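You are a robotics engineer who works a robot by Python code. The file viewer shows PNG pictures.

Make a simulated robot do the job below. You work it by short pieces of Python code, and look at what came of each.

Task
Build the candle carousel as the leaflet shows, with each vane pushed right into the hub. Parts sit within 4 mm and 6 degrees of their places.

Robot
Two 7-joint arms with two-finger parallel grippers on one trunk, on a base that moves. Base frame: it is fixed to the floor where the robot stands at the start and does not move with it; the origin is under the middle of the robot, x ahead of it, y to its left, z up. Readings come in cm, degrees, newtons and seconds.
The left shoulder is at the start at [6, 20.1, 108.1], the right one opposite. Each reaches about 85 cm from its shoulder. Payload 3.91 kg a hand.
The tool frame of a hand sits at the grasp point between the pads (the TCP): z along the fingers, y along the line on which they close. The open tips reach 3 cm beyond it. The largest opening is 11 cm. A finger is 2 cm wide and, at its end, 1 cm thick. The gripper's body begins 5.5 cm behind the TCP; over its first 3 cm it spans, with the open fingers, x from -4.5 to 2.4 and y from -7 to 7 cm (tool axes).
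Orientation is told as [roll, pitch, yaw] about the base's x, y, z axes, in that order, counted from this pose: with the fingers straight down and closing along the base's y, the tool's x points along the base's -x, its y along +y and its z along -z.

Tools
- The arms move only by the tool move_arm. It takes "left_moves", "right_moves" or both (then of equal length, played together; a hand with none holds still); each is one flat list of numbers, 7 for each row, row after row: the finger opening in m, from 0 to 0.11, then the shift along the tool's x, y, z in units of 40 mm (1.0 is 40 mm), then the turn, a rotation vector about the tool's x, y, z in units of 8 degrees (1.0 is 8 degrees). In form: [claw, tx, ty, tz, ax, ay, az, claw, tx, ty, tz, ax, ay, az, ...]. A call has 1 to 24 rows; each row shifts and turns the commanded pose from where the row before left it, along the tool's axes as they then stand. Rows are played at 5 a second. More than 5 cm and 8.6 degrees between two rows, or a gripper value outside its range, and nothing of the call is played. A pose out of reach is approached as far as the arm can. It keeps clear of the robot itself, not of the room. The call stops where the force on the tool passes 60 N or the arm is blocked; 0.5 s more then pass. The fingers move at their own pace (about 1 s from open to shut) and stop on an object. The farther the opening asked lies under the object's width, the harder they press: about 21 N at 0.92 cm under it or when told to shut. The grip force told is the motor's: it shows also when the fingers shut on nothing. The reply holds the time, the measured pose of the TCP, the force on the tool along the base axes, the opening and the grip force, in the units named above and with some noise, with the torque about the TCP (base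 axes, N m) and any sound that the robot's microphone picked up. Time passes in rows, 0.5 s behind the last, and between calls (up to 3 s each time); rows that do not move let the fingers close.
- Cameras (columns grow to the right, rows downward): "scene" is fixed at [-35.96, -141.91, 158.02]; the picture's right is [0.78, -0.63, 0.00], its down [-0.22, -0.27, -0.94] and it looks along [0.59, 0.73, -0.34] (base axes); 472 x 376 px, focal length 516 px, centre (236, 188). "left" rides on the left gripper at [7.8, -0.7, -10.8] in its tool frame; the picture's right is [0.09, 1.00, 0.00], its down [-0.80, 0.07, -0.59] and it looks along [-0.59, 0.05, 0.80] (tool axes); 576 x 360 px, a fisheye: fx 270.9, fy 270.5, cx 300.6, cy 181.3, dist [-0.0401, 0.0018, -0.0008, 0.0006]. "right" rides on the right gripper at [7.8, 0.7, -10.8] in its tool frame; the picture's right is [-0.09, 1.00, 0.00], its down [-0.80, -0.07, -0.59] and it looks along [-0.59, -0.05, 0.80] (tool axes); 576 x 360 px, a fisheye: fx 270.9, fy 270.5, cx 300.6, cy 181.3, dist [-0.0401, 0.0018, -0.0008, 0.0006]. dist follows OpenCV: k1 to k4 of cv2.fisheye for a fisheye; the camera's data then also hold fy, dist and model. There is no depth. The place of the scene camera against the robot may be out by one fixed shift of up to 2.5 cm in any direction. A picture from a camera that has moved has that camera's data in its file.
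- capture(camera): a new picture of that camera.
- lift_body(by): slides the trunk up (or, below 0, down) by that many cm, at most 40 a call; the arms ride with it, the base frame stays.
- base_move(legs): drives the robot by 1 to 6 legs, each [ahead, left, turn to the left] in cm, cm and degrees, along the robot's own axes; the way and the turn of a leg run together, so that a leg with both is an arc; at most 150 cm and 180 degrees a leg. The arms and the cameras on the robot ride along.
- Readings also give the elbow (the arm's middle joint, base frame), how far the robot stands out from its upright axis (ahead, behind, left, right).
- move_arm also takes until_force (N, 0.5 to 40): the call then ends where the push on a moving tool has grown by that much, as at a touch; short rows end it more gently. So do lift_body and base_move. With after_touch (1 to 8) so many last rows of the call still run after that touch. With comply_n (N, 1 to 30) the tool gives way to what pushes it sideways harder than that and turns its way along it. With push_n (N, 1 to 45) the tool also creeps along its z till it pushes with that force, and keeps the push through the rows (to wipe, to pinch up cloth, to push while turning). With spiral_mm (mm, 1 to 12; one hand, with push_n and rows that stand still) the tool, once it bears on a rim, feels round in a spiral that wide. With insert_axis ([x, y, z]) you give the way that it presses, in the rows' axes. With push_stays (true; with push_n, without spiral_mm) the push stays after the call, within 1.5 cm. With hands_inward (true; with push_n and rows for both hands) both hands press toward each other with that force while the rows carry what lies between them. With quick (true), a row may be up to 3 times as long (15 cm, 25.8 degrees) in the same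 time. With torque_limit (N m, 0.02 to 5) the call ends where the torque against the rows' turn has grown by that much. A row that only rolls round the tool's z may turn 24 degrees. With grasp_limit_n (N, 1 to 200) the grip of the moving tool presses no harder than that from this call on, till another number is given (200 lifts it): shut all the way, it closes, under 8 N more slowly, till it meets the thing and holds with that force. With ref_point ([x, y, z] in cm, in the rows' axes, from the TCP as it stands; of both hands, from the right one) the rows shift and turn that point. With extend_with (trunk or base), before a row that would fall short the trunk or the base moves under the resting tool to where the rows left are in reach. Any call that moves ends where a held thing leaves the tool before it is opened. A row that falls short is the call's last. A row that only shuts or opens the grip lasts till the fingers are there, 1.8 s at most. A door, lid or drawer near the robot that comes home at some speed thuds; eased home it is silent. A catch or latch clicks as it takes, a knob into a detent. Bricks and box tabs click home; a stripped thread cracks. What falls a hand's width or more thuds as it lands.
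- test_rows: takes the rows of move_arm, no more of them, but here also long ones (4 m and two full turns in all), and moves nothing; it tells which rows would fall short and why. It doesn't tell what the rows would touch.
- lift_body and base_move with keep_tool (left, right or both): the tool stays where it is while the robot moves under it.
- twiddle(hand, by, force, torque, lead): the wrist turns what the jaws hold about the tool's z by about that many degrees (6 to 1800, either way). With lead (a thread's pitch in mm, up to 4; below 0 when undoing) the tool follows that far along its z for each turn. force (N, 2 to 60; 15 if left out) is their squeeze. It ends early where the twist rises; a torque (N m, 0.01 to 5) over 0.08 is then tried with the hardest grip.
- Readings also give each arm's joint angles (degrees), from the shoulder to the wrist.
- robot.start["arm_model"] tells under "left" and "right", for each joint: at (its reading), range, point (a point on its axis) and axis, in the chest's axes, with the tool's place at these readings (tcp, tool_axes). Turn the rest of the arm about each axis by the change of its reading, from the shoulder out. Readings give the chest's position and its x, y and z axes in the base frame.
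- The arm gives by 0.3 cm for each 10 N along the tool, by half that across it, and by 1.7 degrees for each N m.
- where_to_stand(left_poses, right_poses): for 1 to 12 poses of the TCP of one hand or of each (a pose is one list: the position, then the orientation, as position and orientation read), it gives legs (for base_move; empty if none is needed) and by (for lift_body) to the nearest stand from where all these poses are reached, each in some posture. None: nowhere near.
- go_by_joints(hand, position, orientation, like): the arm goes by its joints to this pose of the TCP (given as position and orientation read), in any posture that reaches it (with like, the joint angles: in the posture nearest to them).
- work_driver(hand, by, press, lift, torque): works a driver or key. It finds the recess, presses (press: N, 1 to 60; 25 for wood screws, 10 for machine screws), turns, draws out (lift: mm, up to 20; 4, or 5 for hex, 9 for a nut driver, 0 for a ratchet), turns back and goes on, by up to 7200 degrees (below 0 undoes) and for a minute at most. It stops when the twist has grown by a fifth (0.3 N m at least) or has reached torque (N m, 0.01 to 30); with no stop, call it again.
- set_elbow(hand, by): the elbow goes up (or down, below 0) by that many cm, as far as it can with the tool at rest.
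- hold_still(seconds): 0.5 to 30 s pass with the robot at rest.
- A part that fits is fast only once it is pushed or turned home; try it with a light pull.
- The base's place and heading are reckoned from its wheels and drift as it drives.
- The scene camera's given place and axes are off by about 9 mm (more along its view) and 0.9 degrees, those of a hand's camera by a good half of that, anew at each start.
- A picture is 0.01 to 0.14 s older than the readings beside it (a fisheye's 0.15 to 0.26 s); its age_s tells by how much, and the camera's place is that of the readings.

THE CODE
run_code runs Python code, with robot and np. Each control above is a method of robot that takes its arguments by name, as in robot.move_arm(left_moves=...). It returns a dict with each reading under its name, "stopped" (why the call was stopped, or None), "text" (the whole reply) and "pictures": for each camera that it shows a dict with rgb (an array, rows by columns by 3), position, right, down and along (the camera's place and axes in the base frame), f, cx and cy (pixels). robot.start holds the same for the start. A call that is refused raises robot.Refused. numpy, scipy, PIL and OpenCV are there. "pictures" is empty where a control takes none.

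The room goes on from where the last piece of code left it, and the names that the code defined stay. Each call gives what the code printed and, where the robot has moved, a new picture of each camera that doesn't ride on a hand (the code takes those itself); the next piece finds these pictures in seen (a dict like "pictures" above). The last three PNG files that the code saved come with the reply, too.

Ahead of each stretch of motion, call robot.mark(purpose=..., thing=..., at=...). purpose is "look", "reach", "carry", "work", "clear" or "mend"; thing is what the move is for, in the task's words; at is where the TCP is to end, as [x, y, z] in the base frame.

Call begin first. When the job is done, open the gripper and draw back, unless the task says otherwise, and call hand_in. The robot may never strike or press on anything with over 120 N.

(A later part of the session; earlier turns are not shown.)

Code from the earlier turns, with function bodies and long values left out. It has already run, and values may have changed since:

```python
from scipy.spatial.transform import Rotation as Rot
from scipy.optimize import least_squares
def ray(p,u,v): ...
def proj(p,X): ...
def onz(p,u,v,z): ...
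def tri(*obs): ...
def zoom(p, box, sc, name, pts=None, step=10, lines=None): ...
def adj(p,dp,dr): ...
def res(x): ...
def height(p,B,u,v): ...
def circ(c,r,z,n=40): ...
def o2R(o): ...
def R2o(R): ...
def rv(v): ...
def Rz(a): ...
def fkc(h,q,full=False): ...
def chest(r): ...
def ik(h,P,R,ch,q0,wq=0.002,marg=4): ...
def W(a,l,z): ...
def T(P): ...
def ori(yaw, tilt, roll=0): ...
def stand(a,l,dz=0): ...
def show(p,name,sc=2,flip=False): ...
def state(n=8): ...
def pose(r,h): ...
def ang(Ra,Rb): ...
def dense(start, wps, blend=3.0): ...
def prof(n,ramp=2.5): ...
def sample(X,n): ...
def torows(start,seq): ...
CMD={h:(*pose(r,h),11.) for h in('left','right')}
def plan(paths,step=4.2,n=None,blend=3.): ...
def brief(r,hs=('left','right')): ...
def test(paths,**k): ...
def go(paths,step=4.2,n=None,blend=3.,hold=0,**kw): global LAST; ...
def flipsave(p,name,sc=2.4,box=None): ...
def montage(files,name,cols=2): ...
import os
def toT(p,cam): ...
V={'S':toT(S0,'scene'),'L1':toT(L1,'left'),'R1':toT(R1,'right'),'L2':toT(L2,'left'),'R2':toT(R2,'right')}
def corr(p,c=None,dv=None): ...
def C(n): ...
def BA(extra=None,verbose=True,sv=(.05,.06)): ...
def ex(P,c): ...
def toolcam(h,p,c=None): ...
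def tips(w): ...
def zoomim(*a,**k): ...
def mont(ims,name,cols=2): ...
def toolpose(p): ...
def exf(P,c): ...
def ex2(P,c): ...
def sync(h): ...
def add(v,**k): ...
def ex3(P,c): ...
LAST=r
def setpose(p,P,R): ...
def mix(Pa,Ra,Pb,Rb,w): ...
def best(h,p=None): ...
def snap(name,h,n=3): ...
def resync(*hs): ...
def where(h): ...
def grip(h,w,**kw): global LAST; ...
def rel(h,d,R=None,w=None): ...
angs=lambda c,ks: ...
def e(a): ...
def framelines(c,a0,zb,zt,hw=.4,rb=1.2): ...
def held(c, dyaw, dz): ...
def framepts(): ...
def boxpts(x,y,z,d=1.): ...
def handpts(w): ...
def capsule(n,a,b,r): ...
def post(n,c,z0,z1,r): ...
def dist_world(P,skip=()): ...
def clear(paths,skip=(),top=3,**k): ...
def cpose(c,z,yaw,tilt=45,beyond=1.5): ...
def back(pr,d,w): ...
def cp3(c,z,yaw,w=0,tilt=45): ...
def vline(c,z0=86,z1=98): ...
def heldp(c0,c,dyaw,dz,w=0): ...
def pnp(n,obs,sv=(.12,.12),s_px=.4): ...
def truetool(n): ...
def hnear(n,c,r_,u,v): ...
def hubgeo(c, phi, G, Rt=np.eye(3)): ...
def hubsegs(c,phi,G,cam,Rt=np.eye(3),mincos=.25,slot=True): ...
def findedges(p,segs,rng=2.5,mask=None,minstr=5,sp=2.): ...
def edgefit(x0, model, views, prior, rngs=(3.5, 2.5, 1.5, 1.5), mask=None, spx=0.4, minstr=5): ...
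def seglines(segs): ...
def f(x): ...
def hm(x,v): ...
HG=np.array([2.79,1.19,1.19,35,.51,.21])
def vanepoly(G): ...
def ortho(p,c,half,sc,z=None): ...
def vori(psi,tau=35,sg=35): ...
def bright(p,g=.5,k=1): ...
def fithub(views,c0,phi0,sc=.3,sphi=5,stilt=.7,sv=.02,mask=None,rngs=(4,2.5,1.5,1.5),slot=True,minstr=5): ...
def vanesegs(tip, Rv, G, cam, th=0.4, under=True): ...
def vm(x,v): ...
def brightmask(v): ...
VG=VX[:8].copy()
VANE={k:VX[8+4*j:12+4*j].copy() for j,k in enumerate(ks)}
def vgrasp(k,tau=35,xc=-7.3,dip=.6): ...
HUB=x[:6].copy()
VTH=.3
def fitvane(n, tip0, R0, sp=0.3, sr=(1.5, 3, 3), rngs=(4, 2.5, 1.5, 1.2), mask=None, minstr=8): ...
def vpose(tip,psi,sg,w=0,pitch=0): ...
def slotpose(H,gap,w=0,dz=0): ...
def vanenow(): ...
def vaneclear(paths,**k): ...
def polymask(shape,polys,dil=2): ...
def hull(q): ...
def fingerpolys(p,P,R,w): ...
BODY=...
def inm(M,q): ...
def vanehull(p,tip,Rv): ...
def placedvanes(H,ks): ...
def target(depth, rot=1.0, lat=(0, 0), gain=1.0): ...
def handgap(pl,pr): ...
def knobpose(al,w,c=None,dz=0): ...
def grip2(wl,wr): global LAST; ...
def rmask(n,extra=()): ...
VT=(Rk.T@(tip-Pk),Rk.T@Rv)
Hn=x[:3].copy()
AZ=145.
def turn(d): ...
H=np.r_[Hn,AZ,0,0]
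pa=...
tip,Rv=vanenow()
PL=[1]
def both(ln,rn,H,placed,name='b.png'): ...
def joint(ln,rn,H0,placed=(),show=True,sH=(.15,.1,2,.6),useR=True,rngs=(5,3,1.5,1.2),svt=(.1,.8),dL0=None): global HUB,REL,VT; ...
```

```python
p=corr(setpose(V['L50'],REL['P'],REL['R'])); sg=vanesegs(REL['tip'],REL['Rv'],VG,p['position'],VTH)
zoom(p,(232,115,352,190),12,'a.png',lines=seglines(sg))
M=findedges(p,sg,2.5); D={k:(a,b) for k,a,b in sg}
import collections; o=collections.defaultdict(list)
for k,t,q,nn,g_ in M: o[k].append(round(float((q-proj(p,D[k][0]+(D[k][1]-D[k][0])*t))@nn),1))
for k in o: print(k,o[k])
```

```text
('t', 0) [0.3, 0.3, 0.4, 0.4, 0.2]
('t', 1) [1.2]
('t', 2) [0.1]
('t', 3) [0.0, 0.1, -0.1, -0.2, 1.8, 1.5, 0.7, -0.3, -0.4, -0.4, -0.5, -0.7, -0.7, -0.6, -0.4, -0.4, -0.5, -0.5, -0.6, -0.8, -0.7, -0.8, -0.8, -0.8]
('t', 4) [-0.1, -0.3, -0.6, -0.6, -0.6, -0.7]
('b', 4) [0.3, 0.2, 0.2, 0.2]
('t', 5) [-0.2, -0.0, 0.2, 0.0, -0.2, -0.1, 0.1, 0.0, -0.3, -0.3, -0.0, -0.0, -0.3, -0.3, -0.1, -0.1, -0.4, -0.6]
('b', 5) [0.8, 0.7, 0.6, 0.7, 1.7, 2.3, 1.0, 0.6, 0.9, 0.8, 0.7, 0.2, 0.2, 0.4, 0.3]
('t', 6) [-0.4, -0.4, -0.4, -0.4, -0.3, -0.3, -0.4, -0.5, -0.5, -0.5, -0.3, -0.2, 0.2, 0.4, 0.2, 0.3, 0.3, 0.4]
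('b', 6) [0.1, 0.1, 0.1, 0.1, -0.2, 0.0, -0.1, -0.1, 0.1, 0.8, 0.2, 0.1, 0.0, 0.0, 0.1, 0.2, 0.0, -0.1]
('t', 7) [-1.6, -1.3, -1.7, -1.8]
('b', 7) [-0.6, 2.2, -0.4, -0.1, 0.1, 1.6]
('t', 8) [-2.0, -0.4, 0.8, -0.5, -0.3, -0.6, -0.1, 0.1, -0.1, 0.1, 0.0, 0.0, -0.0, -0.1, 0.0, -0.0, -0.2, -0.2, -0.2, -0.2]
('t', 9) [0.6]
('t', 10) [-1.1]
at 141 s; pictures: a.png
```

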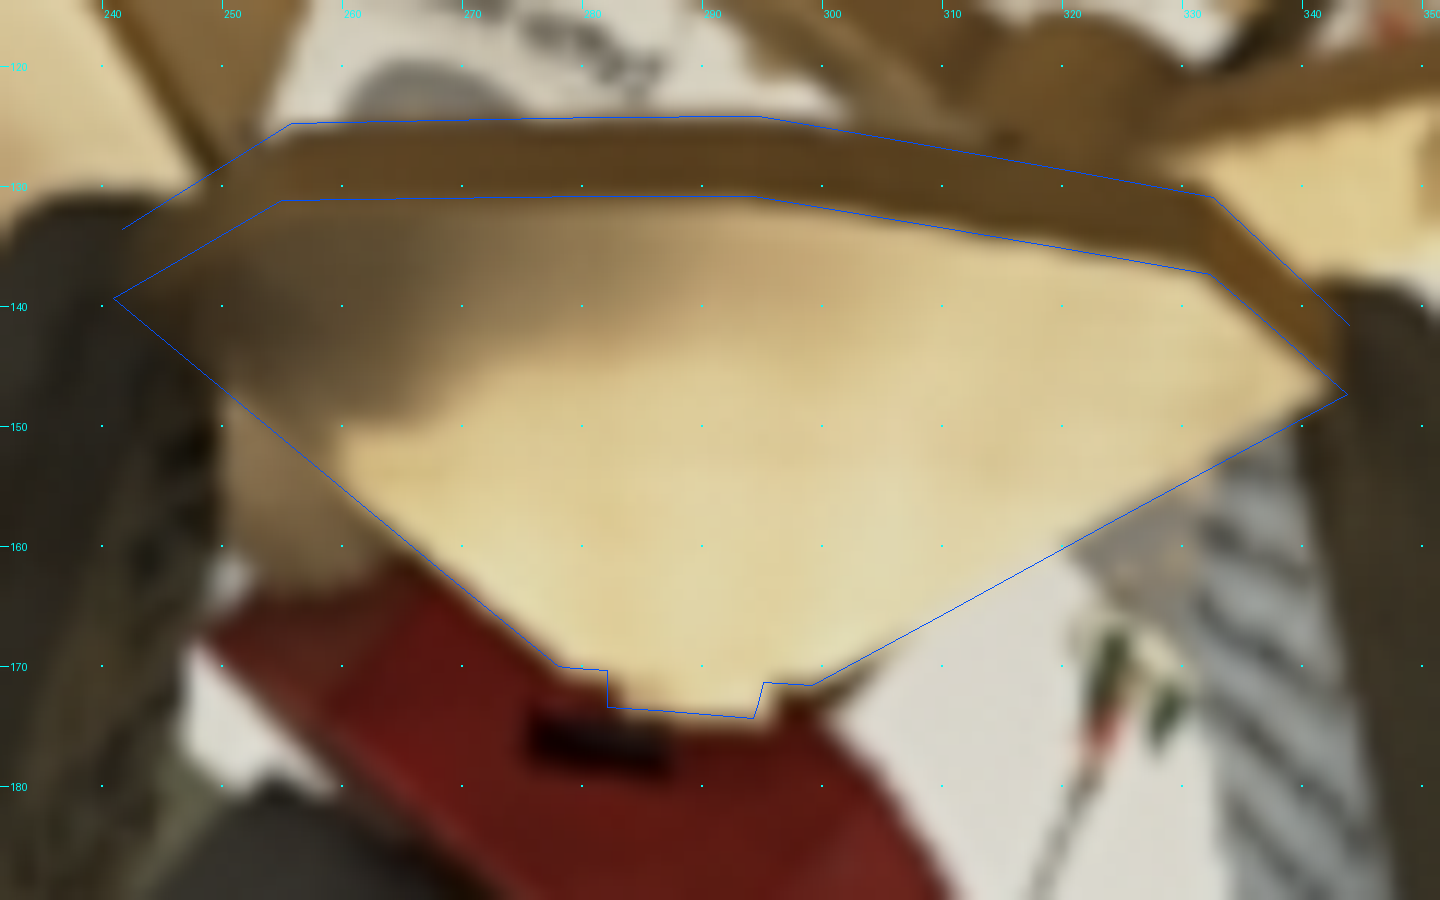

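```python
_vs=vanesegs
def vanesegs(tip,Rv,G,cam,th=.3,under=True):
    S_=_vs(tip,Rv,G,cam,th,under); ex_=[]
    for k,a,b in S_:
        if k[0]=='t' and k[1] in(0,1,2,9,10): ex_+=[(k+(i,),a,b) for i in range({0:2,1:7,10:7,2:2,9:2}[k[1]])]
    return S_+ex_
import inspect
_fe=findedges
def findedges(p,segs,rng=2.5,mask=None,minstr=5,sp=2.):
    # short tenon sides (under 3 px) are stretched a little so that they get a sample
    S_=[]
    out=_fe(p,segs,rng,mask,minstr,sp); have={o[0] for o in out}
    for k,a,b in segs:
        if k not in have and 't' in k[:2] and 1.8<np.linalg.norm(proj(p,a)-proj(p,b))<3:
            m_=(a+b)/2; out+=[(k,.5,q,nn,g_) for _,t,q,nn,g_ in _fe(p,[(k,m_+(a-m_)*1.7,m_+(b-m_)*1.7)],rng,mask,minstr,10)[:1]]
    return out
joint('L50','R50',HUB,PL,dL0=REL['dL'],rngs=(2.5,2,1.5,1.2),show=False)
r=go({'left':[target(-.45)]},n=3,hold=1); where('left'); snap('L51','left'); snap('R51','right')
joint('L51','R51',HUB,PL,dL0=REL['dL'],rngs=(3,2,1.5,1.2))
```

```text
hub [ 73.26  -9.03 111.92 145.07   1.91  -0.19] | tip in slot frame (in, left, up) [-0.71  0.66 -0.33] roll/pitch/yaw [-3.13 -0.46  1.18] | dVT [-0.01 -0.01  0.01 -0.18 -0.12  0.79] dL [ 0.04  0.12 -0.28  0.01 -0.05  0.08] {'L50': 230, 'R50': 160} 50.5
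t 142.0 stopped: None
left T [ 63.8   -1.09 113.85] err [ 0.43  0.05 -0.16] dR [0.31 0.32 0.12] F [ 0.13 -0.9   0.  ] M [ 0.02  0.01 -0.02] w 4.61 18.5 q [ -61.   29.  -41.  104. -115.  -36.  134.]
["left joints allow a turn about the tool's z of: [340.0, -40.0]"]
left at [ 63.69  -1.13 113.96] rpy [-42.34 -35.46  -7.02] vs cmd [ 0.32  0.02 -0.06] [0.28 0.36 0.08]
hub [ 73.24  -9.02 111.91 144.98   2.11  -0.43] | tip in slot frame (in, left, up) [-0.76  0.01  0.07] roll/pitch/yaw [-0.03  0.17  0.17] | dVT [ 0.01 -0.01 -0.01  0.    0.03  0.09] dL [ 0.01  0.13 -0.19 -0.04 -0.05  0.11] {'L51': 216, 'R51': 164} 45.0
at 142 s; pictures: scene, a.png
```

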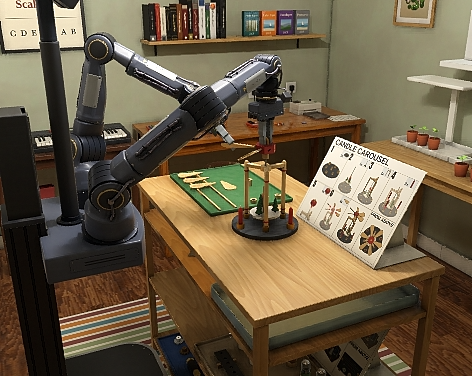

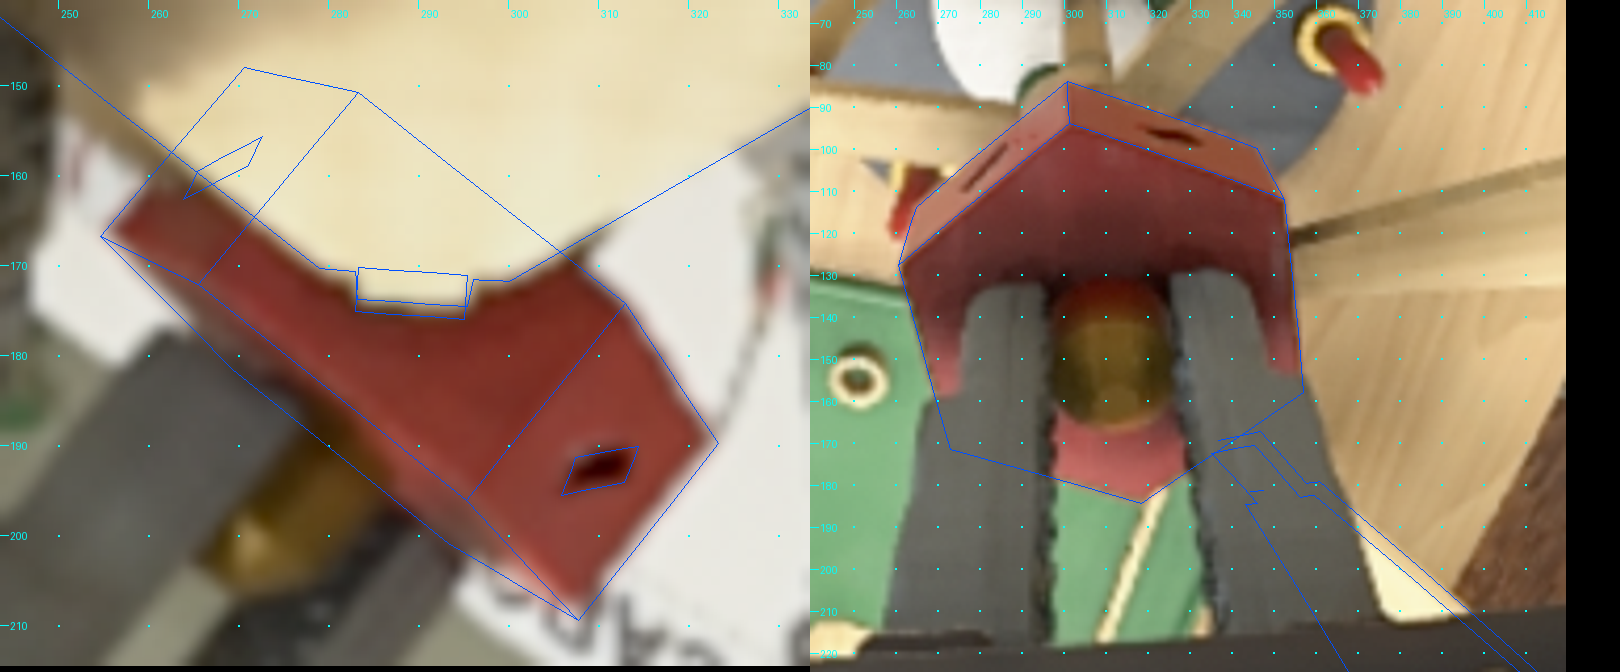

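```python
def push(ln,rn,placed,over=.5,uf=3.,lat=(0,0)):
    d0=REL['d'][0]; P0,_=best('left'); ax_=REL['Rs'][:,0]
    r=go({'left':[target(min(d0+.35,-.2),rot=0,lat=lat),target(1.4+over,rot=0,lat=lat)]},step=.36,blend=.05,hold=1,until_force=uf)
    P1,_=best('left'); print('depth by travel',d0+(P1-P0)@ax_,'right F',T(r['right_force']))
    snap(ln,'left'); snap(rn,'right'); joint(ln,rn,HUB,placed,dL0=REL['dL'],rngs=(3,2,1.5,1.2),sH=(.2,.1,2,.6))
    q=proj(corr(setpose(V[ln],REL['P'],REL['R'])),REL['sc']); zoom(bright(C(ln),.7),(q[0]-25,q[1]-14,q[0]+25,q[1]+14),16,'b.png')
robot.mark(purpose="work",thing="second vane",at=list(target(1.4)[0]))
push('L52','R52',PL)
```

```text
t 145.1 stopped: stopped in row 11 (left hand): the force on the tool changed by as much as was asked; the commanded pose now lies on the row's line, as far along as the tool got
left T [ 65.88  -2.59 113.87] err [ 0.36  0.12 -0.05] dR [ 0.23  0.33 -0.04] F [-0.    0.41  0.2 ] M [0.01 0.01 0.01] w 4.32 17.6 q [ -59.   33.  -40.   99. -114.  -38.  135.]
["left joints allow a turn about the tool's z of: [340.0, -40.0]", "stopped in row 11 (left hand): the force on the tool changed by as much as was asked; the commanded pose now lies on the row's line, as far along as the tool got"]
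depth by travel 1.8319459319078992 right F [0.19 0.05 1.9 ]
hub [ 73.43  -9.06 111.93 145.1    1.49  -0.71] | tip in slot frame (in, left, up) [ 1.57 -0.04 -0.08] roll/pitch/yaw [-0.04  0.47  0.33] | dVT [ 0.08  0.07 -0.19 -0.39 -0.32  0.02] dL [-0.14  0.2  -0.09  0.05 -0.03  0.08] {'L52': 150, 'R52': 162} 48.9
at 145 s; pictures: scene, a.png, b.png
```

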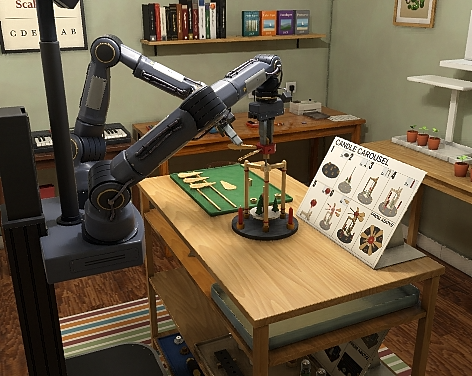

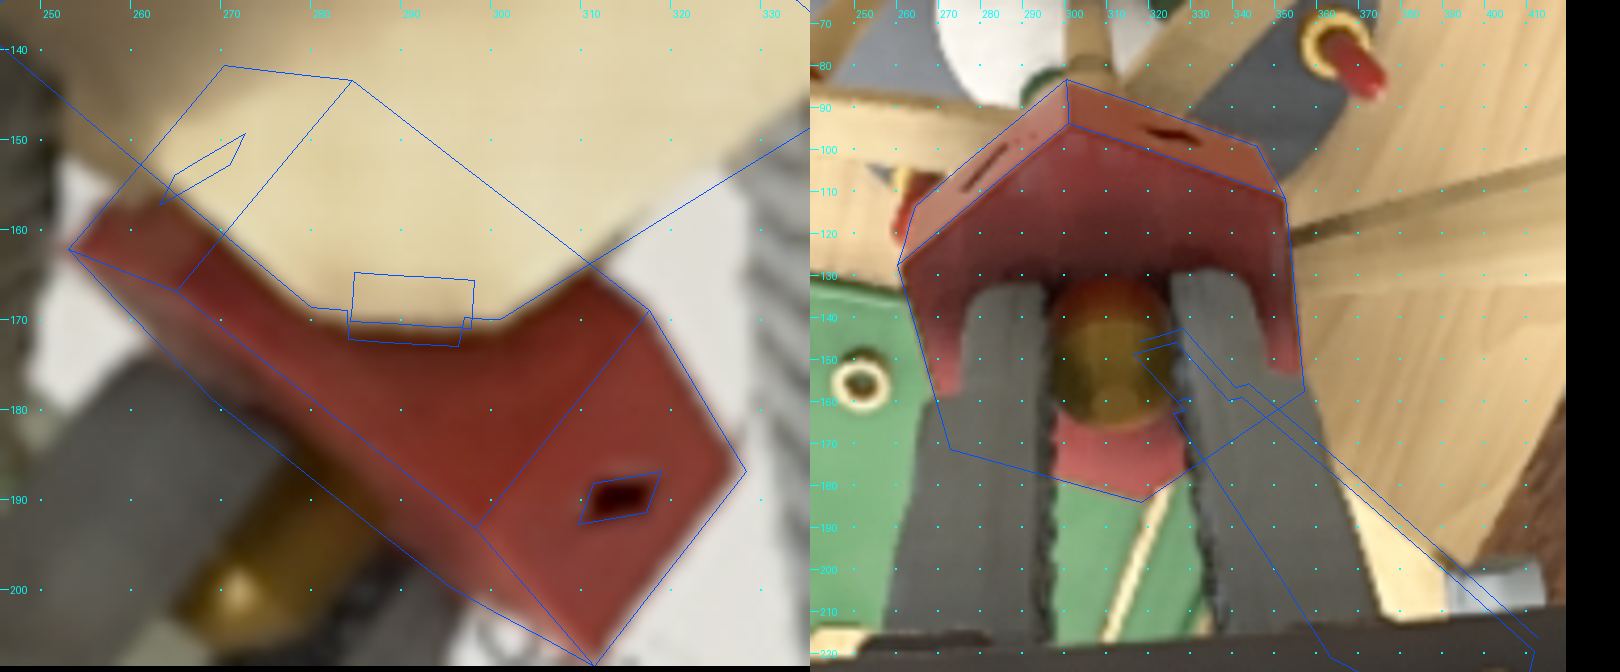

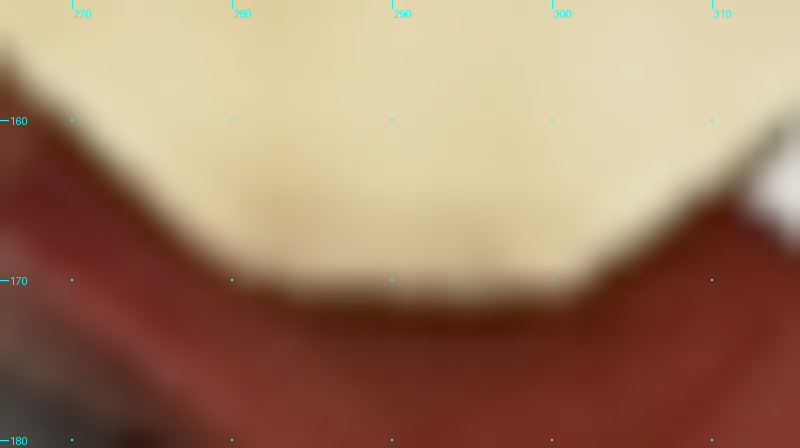

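```python
VT=(VT[0]+VT[1]@np.array([-.7,-.05,.19]),VT[1])
joint('L52','R52',HUB,PL,dL0=REL['dL'],rngs=(4,2.5,1.5,1.2),sH=(.2,.1,2,.6),svt=(.3,1.5),show=False)
p=corr(setpose(V['L52'],REL['P'],REL['R'])); sg=vanesegs(REL['tip'],REL['Rv'],VG,p['position'],VTH)+hubsegs(HUB[:3],HUB[3],HG,p['position'],rv([HUB[4],HUB[5],0]))
mont([zoomim(C('L51'),(228,108,358,215),7),zoomim(p,(228,108,358,215),7,lines=seglines(sg))],'a.png')
mont([zoomim(C(n),(330,150,450,225),7) for n in('R51','R52')],'b.png')
```

```text
hub [ 73.46  -9.07 111.93 145.1    1.42  -1.1 ] | tip in slot frame (in, left, up) [ 0.65 -0.08  0.1 ] roll/pitch/yaw [0.06 1.61 1.51] | dVT [-0.01 -0.07  0.03  0.29  0.8   0.99] dL [-0.28  0.31 -0.02  0.05  0.01  0.05] {'L52': 137, 'R52': 152} 35.3
at 145 s; pictures: a.png, b.png
```

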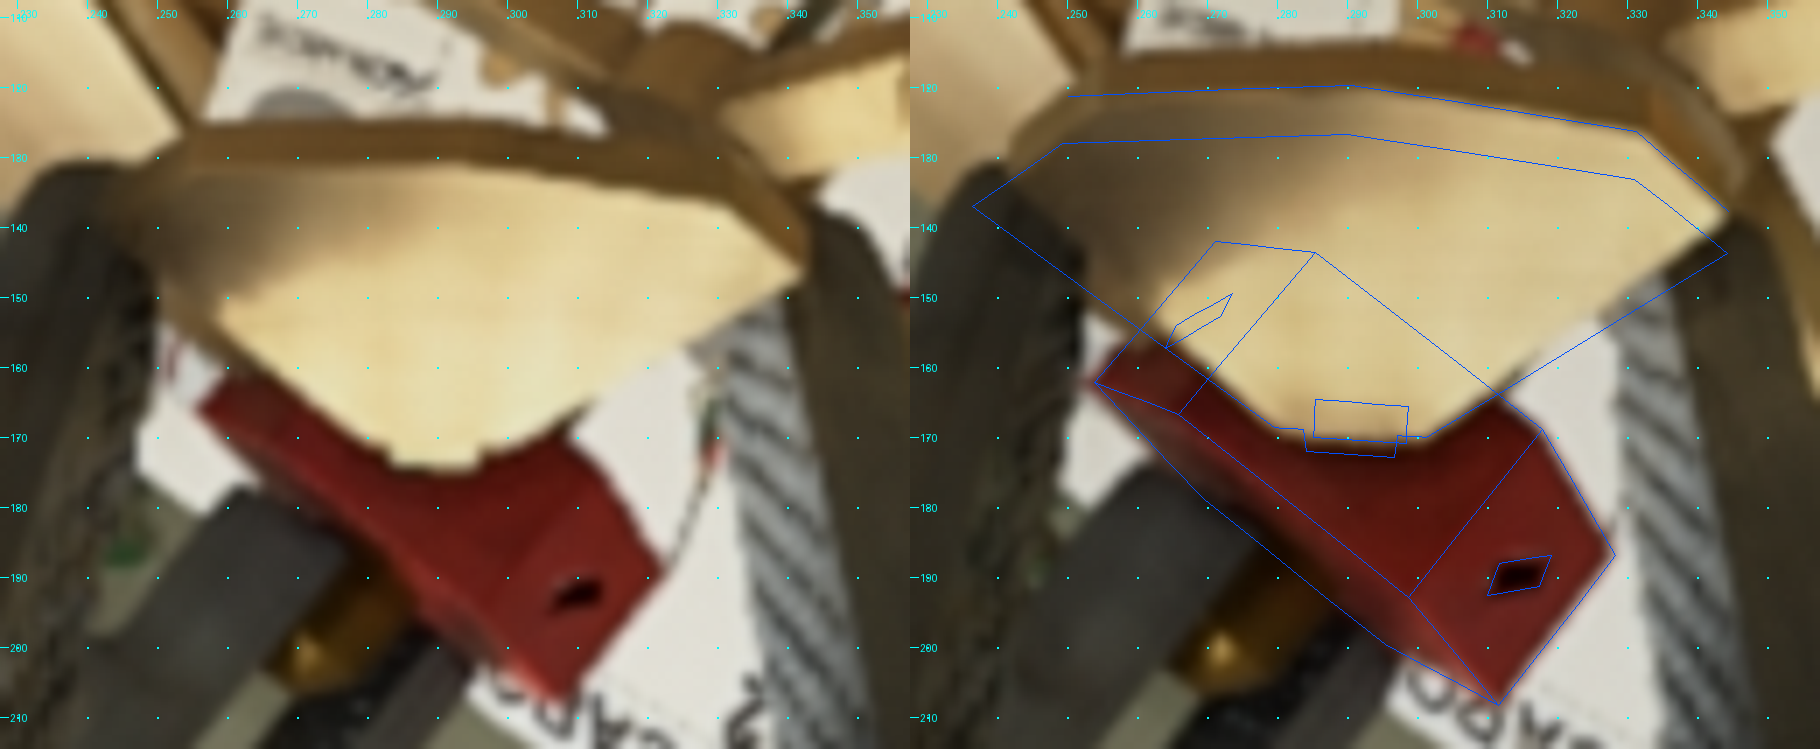

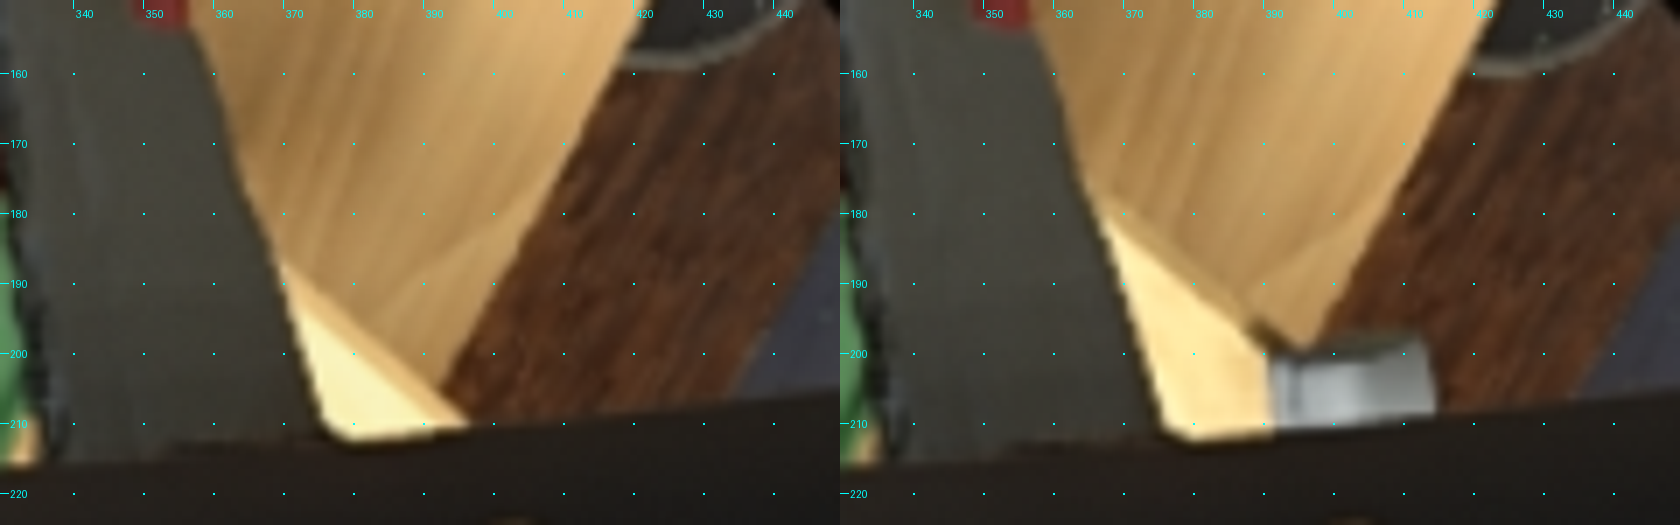

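```python
def vanefromcorners(n,uv,P,R):
    # uv: {index of outline corner on the top face: pixel}
    p=corr(setpose(V[n],P,R)); Pl=vanepoly(VG)+[0,0,VTH/2]; t0,R0_=P+R@VT[0],R@VT[1]
    f=lambda x:np.r_[np.concatenate([proj(p,t0+R0_@(x[:3]+rv(x[3:])@Pl[i]))-q for i,q in uv.items()]),x[:3]/2,x[3:]/10]
    s=least_squares(f,np.zeros(6)); print(s.x,np.abs(s.fun).max()); return R.T@(t0+R0_@s.x[:3]-P),VT[1]@rv(s.x[3:])
VT=vanefromcorners('L52',{3:(344,138.3),4:(331,126.3),5:(291,119.8),6:(251.5,121.5),7:(241.5,131.5),2:(301.3,170.8),8:(280,169.4)},REL['P'],REL['R'])
joint('L52','R52',HUB,PL,dL0=REL['dL'],rngs=(2,1.5,1.5,1.2),sH=(.2,.1,2,.6),svt=(.3,1.5),show=False)
p=corr(setpose(V['L52'],REL['P'],REL['R'])); sg=vanesegs(REL['tip'],REL['Rv'],VG,p['position'],VTH)+hubsegs(HUB[:3],HUB[3],HG,p['position'],rv([HUB[4],HUB[5],0]))
zoom(p,(228,108,358,215),9,'a.png',lines=seglines(sg)); print('grip point in tool',VT[0]+VT[1]@np.array([-8,0,0]))
```

```text
[ 0.42  0.04  0.04  0.14 -2.72  0.05] 1.7370111200082476
hub [ 73.44  -9.05 111.94 145.12   1.45  -0.9 ] | tip in slot frame (in, left, up) [ 1.29 -0.    0.02] roll/pitch/yaw [ 0.16 -0.73  1.02] | dVT [-0.29  0.01  0.1  -0.17  0.62 -0.43] dL [ 0.11  0.04 -0.16  0.02 -0.05  0.11] {'L52': 189, 'R52': 161} 45.0
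grip point in tool [ 1.21 -0.03  1.79]
at 145 s; pictures: a.png
```

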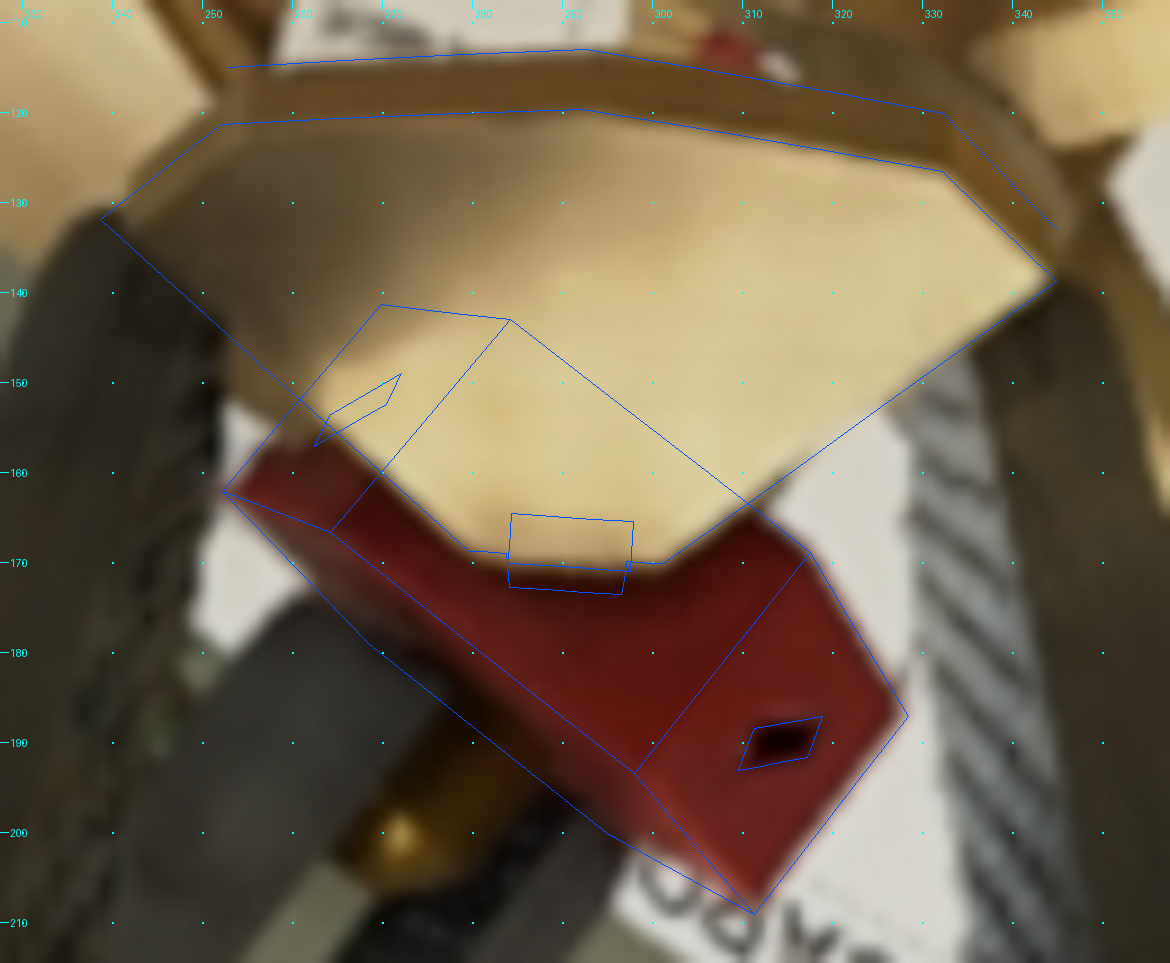

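```python
import inspect
print(CMD, REL, HUB, VT)
snap('L53','left'); snap('R53','right')
```

```text
{'left': (array([ 63.1 , -19.11, 113.87]), array([[-0.76,  0.64,  0.15],
       [ 0.3 ,  0.54, -0.79],
       [-0.58, -0.55, -0.6 ]]), np.float64(0.0)), 'right': (array([ 68.56, -27.22, 116.39]), array([[ 0.08, -1.  ,  0.  ],
       [-1.  , -0.08, -0.01],
       [ 0.01, -0.  , -1.  ]]), np.float64(0.0))} {'d': array([ 1.29, -0.  ,  0.02]), 'dr': array([ 0.16, -0.73,  1.02]), 'Rs': array([[ 0.82,  0.48,  0.32],
       [-0.57,  0.69,  0.45],
       [-0.  , -0.55,  0.84]]), 'tip': array([ 72.21,  -8.19, 111.96]), 'Rv': array([[ 0.83,  0.46,  0.3 ],
       [-0.55,  0.7 ,  0.45],
       [-0.  , -0.55,  0.84]]), 'sc': array([ 71.15,  -7.46, 111.94]), 'P': array([ 65.92,  -2.56, 113.73]), 'R': array([[-0.81,  0.48,  0.34],
       [ 0.1 ,  0.69, -0.72],
       [-0.58, -0.55, -0.6 ]]), 'dL': array([ 0.11,  0.04, -0.16])} [ 73.44  -9.05 111.94 145.12   1.45  -0.9 ] (array([-4.61,  0.13,  7.29]), array([[-0.73,  0.01, -0.69],
       [ 0.02,  1.  , -0.  ],
       [ 0.69, -0.01, -0.73]]))
at 145 s; pictures: none, as the robot has not moved
```

```python
from PIL import Image
Image.fromarray(np.vstack([np.array(Image.fromarray(V[n]['rgb'].astype(np.uint8)).resize((1152,720),Image.LANCZOS)) for n in('L53','R53')])).save('a.png')
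```

```text
at 145 s; pictures: a.png
```

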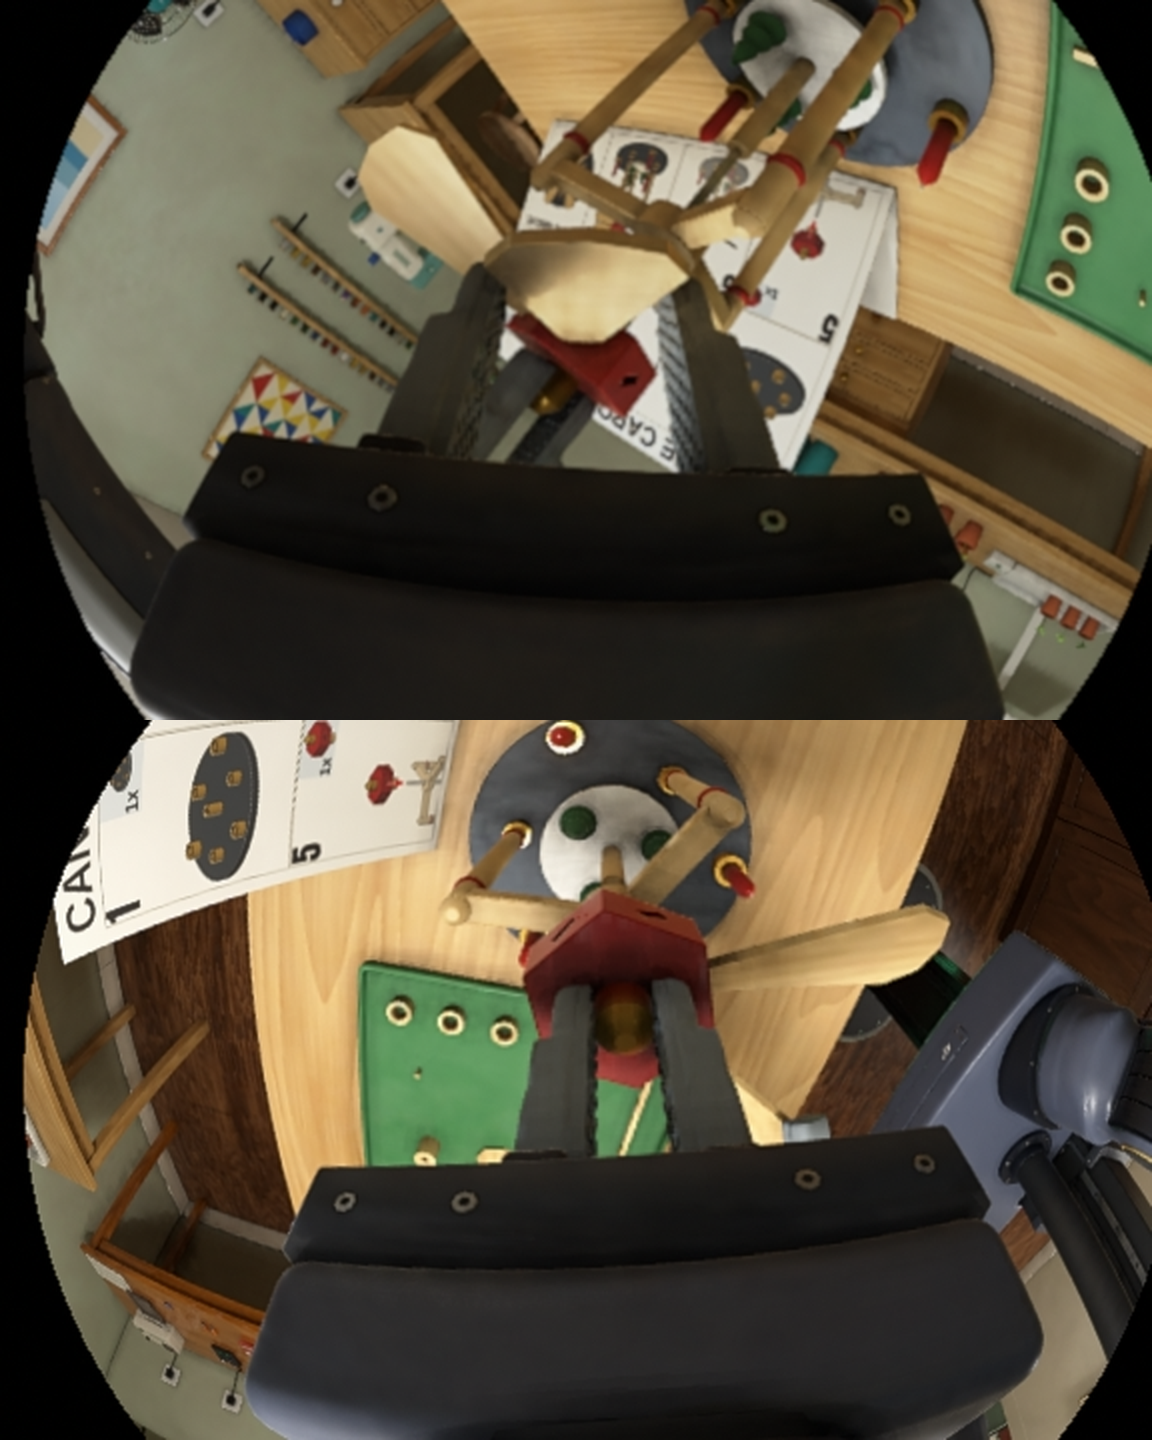

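```python
robot.mark(purpose='clear',thing='vane 2',at=[float(x) for x in CMD['left'][0]])
r=go({'left':[rel('left',[0,0,0],w=6.2)]},n=1,hold=1)
snap('L54','left'); snap('R54','right'); where('left'); where('right')
H=HUB.copy()
p=C('L54'); q=proj(p,REL['sc'])
zoom(bright(p,.7),(q[0]-80,q[1]-70,q[0]+80,q[1]+50),7,'a.png')
gv=vgrasp(3,45,-7.6,.45)
pth=[back(CMD['left'],4.5,6.2),(W(57,10,110),vori(-8,40,20),6),(gv[0]+W(-1.5,-1,7),gv[1],5.8),(*gv,5.8)]
clear({'left':pth},step=3.8,blend=2.5); test({'left':pth},step=3.8,blend=2.5)
print(T(gv[0]))
```

```text
t 146.1 stopped: None
left T [ 65.83  -2.67 113.78] err [-0.05 -0.09 -0.09] dR [ 0.07 -0.11  0.06] F [-0.25  0.56  0.2 ] M [-0.01  0.01 -0.03] w 6.22 0.0 q [ -59.   33.  -40.   99. -114.  -38.  135.]
["left joints allow a turn about the tool's z of: [340.0, -40.0]"]
left at [ 65.74  -2.62 113.86] rpy [-42.36 -35.59  -7.07] vs cmd [-0.14 -0.03 -0.01] [ 0.02 -0.09  0.06]
right at [ 73.4   -9.04 116.36] rpy [ -0.31   0.19 109.19] vs cmd [ 0.2   0.02 -0.03] [ 0.17 -0.15  0.12]
left [((-0.8, 16), ('finger', 'floor')), ((3.8, 0), ('finger', 'legsL')), ((4.2, 16), ('body', 'floor'))]
hand-hand 4.2 rows 17
17 every row is in reach
[63.54 31.79 89.17]
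at 146 s; pictures: scene, a.png
```

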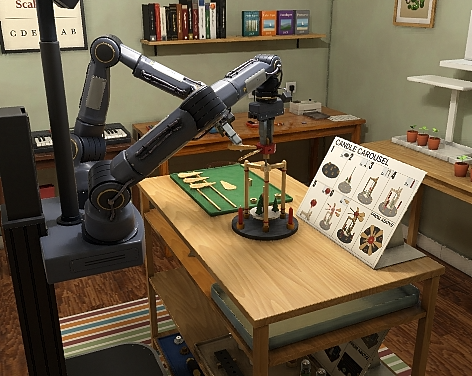

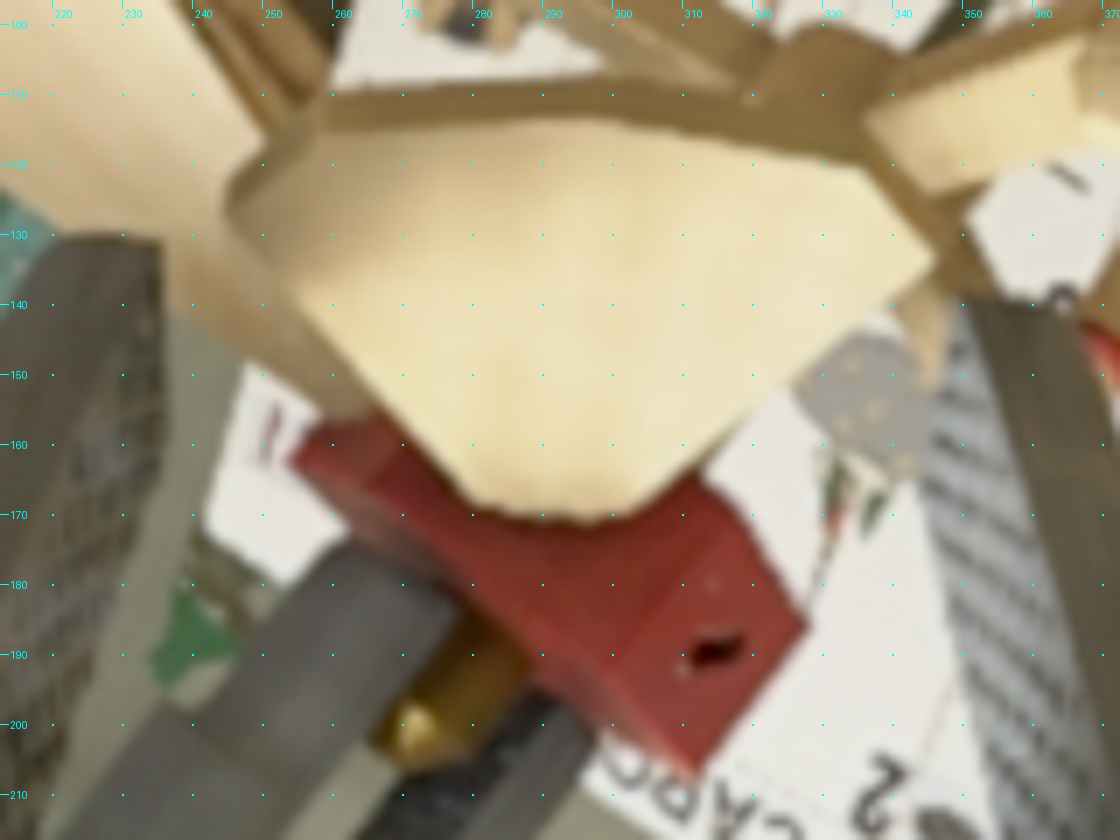

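```python
def go2(pl,pr,start,nr,step=3.8,blend=2.5,hold=1,**kw):
    # left path over the whole call, right path over rows start..start+nr
    global LAST
    sl,_=plan({'left':pl},step,None,blend); sr,_=plan({'right':pr},n=nr,blend=.05)
    L=list(sl['left']); R_=[CMD['right']]*start+list(sr['right']); N=max(len(L),len(R_))+hold
    L+=[L[-1]]*(N-len(L)); R_+=[R_[-1]]*(N-len(R_)); seq={'left':L,'right':R_}
    rows={h:torows(CMD[h],seq[h]) for h in seq}
    if kw.pop('dry',False):
        print(N,np.abs(rows['right'][:,4:]).max(0),min(handgap(a,b) for a,b in zip(L,R_))); print(robot.test_rows(**{h+'_moves':[float(x) for x in rows[h][:24].ravel()] for h in rows})['text']); return
    for i in range(0,N,24):
        r=robot.move_arm(**{h+'_moves':[float(x) for x in rows[h][i:i+24].ravel()] for h in rows},**kw); LAST=r
        for h in rows: CMD[h]=seq[h][min(i+24,N)-1]
        if r['stopped']: break
    brief(r,list(rows))
    if r['stopped']:
        for h in rows: CMD[h]=(*pose(r,h),CMD[h][2])
    return r
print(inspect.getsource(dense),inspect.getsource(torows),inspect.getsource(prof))
go2(pth,[turn(60)],5,12,dry=True)
```

```text
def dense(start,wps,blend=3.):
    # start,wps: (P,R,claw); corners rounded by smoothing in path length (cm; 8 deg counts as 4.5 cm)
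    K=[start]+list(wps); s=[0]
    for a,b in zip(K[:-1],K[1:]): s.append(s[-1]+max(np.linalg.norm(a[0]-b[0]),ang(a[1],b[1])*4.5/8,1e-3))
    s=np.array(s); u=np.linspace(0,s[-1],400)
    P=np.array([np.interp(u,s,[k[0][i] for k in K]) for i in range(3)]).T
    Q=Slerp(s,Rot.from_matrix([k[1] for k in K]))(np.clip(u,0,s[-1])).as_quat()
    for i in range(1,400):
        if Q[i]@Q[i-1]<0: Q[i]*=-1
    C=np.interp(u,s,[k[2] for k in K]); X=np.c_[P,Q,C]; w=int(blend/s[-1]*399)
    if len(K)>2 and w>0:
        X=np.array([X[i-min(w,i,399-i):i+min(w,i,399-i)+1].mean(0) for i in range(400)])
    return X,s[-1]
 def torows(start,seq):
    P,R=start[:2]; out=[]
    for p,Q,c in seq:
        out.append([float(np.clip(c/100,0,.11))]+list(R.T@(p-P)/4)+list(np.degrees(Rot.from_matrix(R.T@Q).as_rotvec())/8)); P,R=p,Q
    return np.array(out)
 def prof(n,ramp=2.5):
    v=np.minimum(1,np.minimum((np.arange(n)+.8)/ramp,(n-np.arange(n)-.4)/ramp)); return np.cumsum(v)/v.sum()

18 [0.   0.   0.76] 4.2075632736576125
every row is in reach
at 146 s; pictures: scene
```

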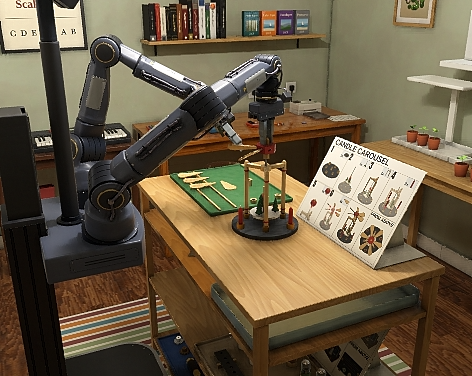

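```python
robot.mark(purpose='reach',thing='vane 3',at=[float(x) for x in gv[0]])
r=go2(pth,[turn(60)],5,12)
snap('L55','left'); snap('R55','right'); Pk,Rk=where('left'); where('right')
tip,Rv=fitvane('L55',VANE[3][:3]+[0,0,.05],Rz(VANE[3][3]))
print('in tool',Rk.T@(tip-Pk), 'corner rel vane',Rv.T@(Pk+Rk@np.array([.93,0,2.98])-tip))
p=C('L55'); mont([zoomim(p,(200,60,400,230),4.5,lines=seglines(vanesegs(tip,Rv,VG,p['position'],VTH))),zoomim(C('R55'),(130,40,480,230),3)],'a.png')
```

```text
t 151.0 stopped: None
left T [63.63 31.73 89.  ] err [ 0.09 -0.06 -0.17] dR [0.21 0.2  0.03] F [-0.24 -0.68 -0.1 ] M [0.02 0.01 0.01] w 5.83 0.0 q [  24.   37.   14.  132. -164.   38.  137.]
right T [ 73.31  -9.08 116.4 ] err [ 0.08 -0.02  0.01] dR [ 0.06 -0.11  0.33] F [0.1  0.03 0.6 ] M [ 0.02  0.01 -0.01] w 1.74 21.1 q [  12.   47.   61.   57.  -57.  105. -136.]
["left joints allow a turn about the tool's z of: [310.0, -130.0]", "right joints allow a turn about the tool's z of: [320.0, -40.0]"]
left at [63.51 31.69 89.12] rpy [  0.25 -44.83   0.35] vs cmd [-0.03 -0.1  -0.05] [0.18 0.17 0.05]
right at [ 73.27  -9.07 116.41] rpy [ -0.26   0.44 169.39] vs cmd [ 0.04 -0.    0.02] [ 0.12 -0.17  0.32]
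vane [72.69 31.83 86.99] rpy [ 0.59 -0.62  0.2 ] +- [0.04 0.01 0.01 0.15 0.09 0.12] {'L55': 145} 26.7
in tool [-5.01  0.05  7.98] corner rel vane [-7.74 -0.09 -0.56]
at 151 s; pictures: scene
```

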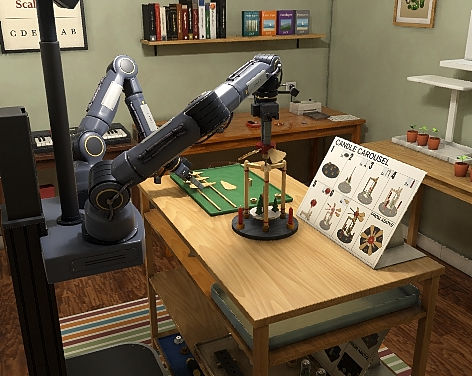

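View a.png

```text
The path a.png is not an absolute path, it should start with `/`. Maybe you meant /a.png?
```

```python
p=C('L55'); mont([zoomim(p,(200,60,400,230),4.2,lines=seglines(vanesegs(tip,Rv,VG,p['position'],VTH))),zoomim(C('R55'),(130,40,480,230),2.8)],'b.png')
```

```text
at 151 s; pictures: b.png
```

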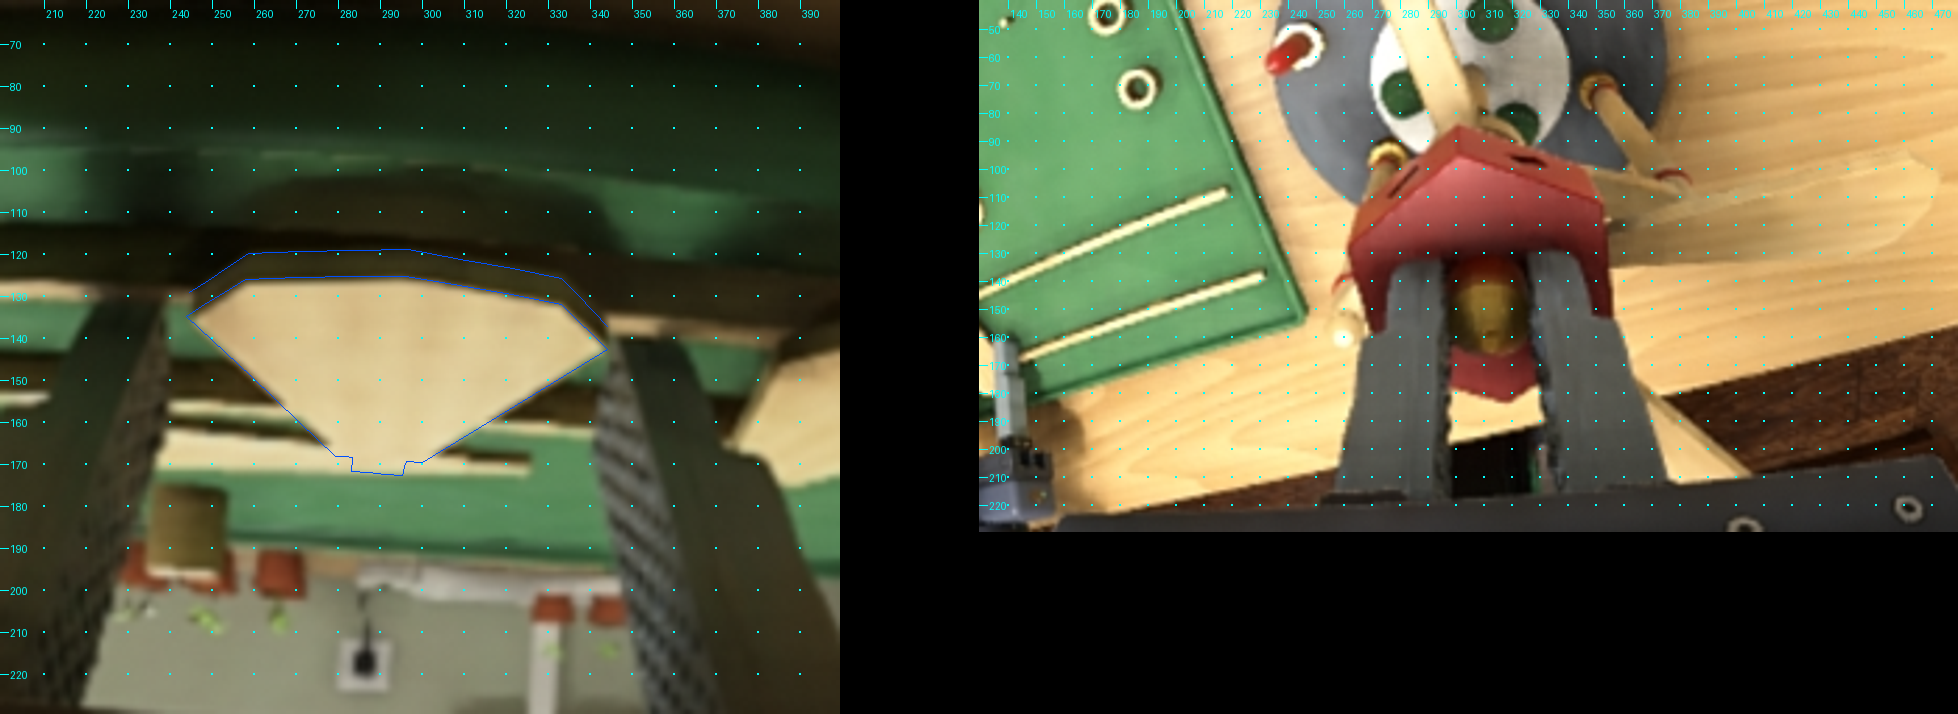

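```python
grip('left',0)
Pk,Rk=where('left'); snap('L56','left')
tip,Rv=fitvane('L56',tip,Rv)
VT=(Rk.T@(tip-Pk),Rk.T@Rv); print(VT[0],Rot.from_matrix(VT[1]).as_rotvec(degrees=True))
p=C('L56'); zoom(p,(200,60,400,230),5,'a.png',lines=seglines(vanesegs(tip,Rv,VG,p['position'],VTH)))
Hr=fithub(['R55'],Hn,145+0.,mask=rmask('R55'))
H=np.r_[Hn,AZ,0,0]; t0=tip
pc=[vpose(t0+[0,0,4],.6,0),vpose([70,17,104],-12,15),vpose([67,2,112.8],-30,31),slotpose(H,4),slotpose(H,1.5)]
clear({'left':pc},step=3.8,blend=2.5); vaneclear({'left':pc},step=3.8,blend=2.5); test({'left':pc},step=3.8,blend=2.5)
```

```text
t 152.1 stopped: None
left T [63.58 31.74 89.  ] err [ 0.04 -0.05 -0.17] dR [ 0.07 -0.1  -0.01] F [0.41 0.42 0.8 ] M [0.05 0.03 0.02] w 4.57 21.2 q [  25.   37.   14.  132. -164.   38.  137.]
["left joints allow a turn about the tool's z of: [310.0, -130.0]"]
left at [63.44 31.71 89.11] rpy [  0.05 -45.09   0.5 ] vs cmd [-0.1  -0.08 -0.06] [ 0.03 -0.09  0.05]
vane [72.38 31.92 87.04] rpy [ 0.43 -0.28  1.16] +- [0.07 0.01 0.02 0.23 0.1  0.15] {'L56': 123} 22.1
[-4.85  0.13  7.79] [  -0.55 -135.18    0.78]
hub [ 73.3   -9.06 111.96 145.84   0.3   -1.23] +- [0.02 0.02 0.03 0.23 0.33 0.19] {'R55': 155} 29.4
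left [((0.4, 0), ('finger', 'floor')), ((5.4, 0), ('body', 'floor')), ((5.8, 14), ('finger', 'legsL'))]
hand-hand 7.1 rows 15
vane [((1.1, 0), 'floor'), ((1.5, 14), 'hub'), ((4.1, 14), 'rod'), ((4.3, 14), 'legsL')]
15 every row is in reach
at 152 s; pictures: scene, a.png
```

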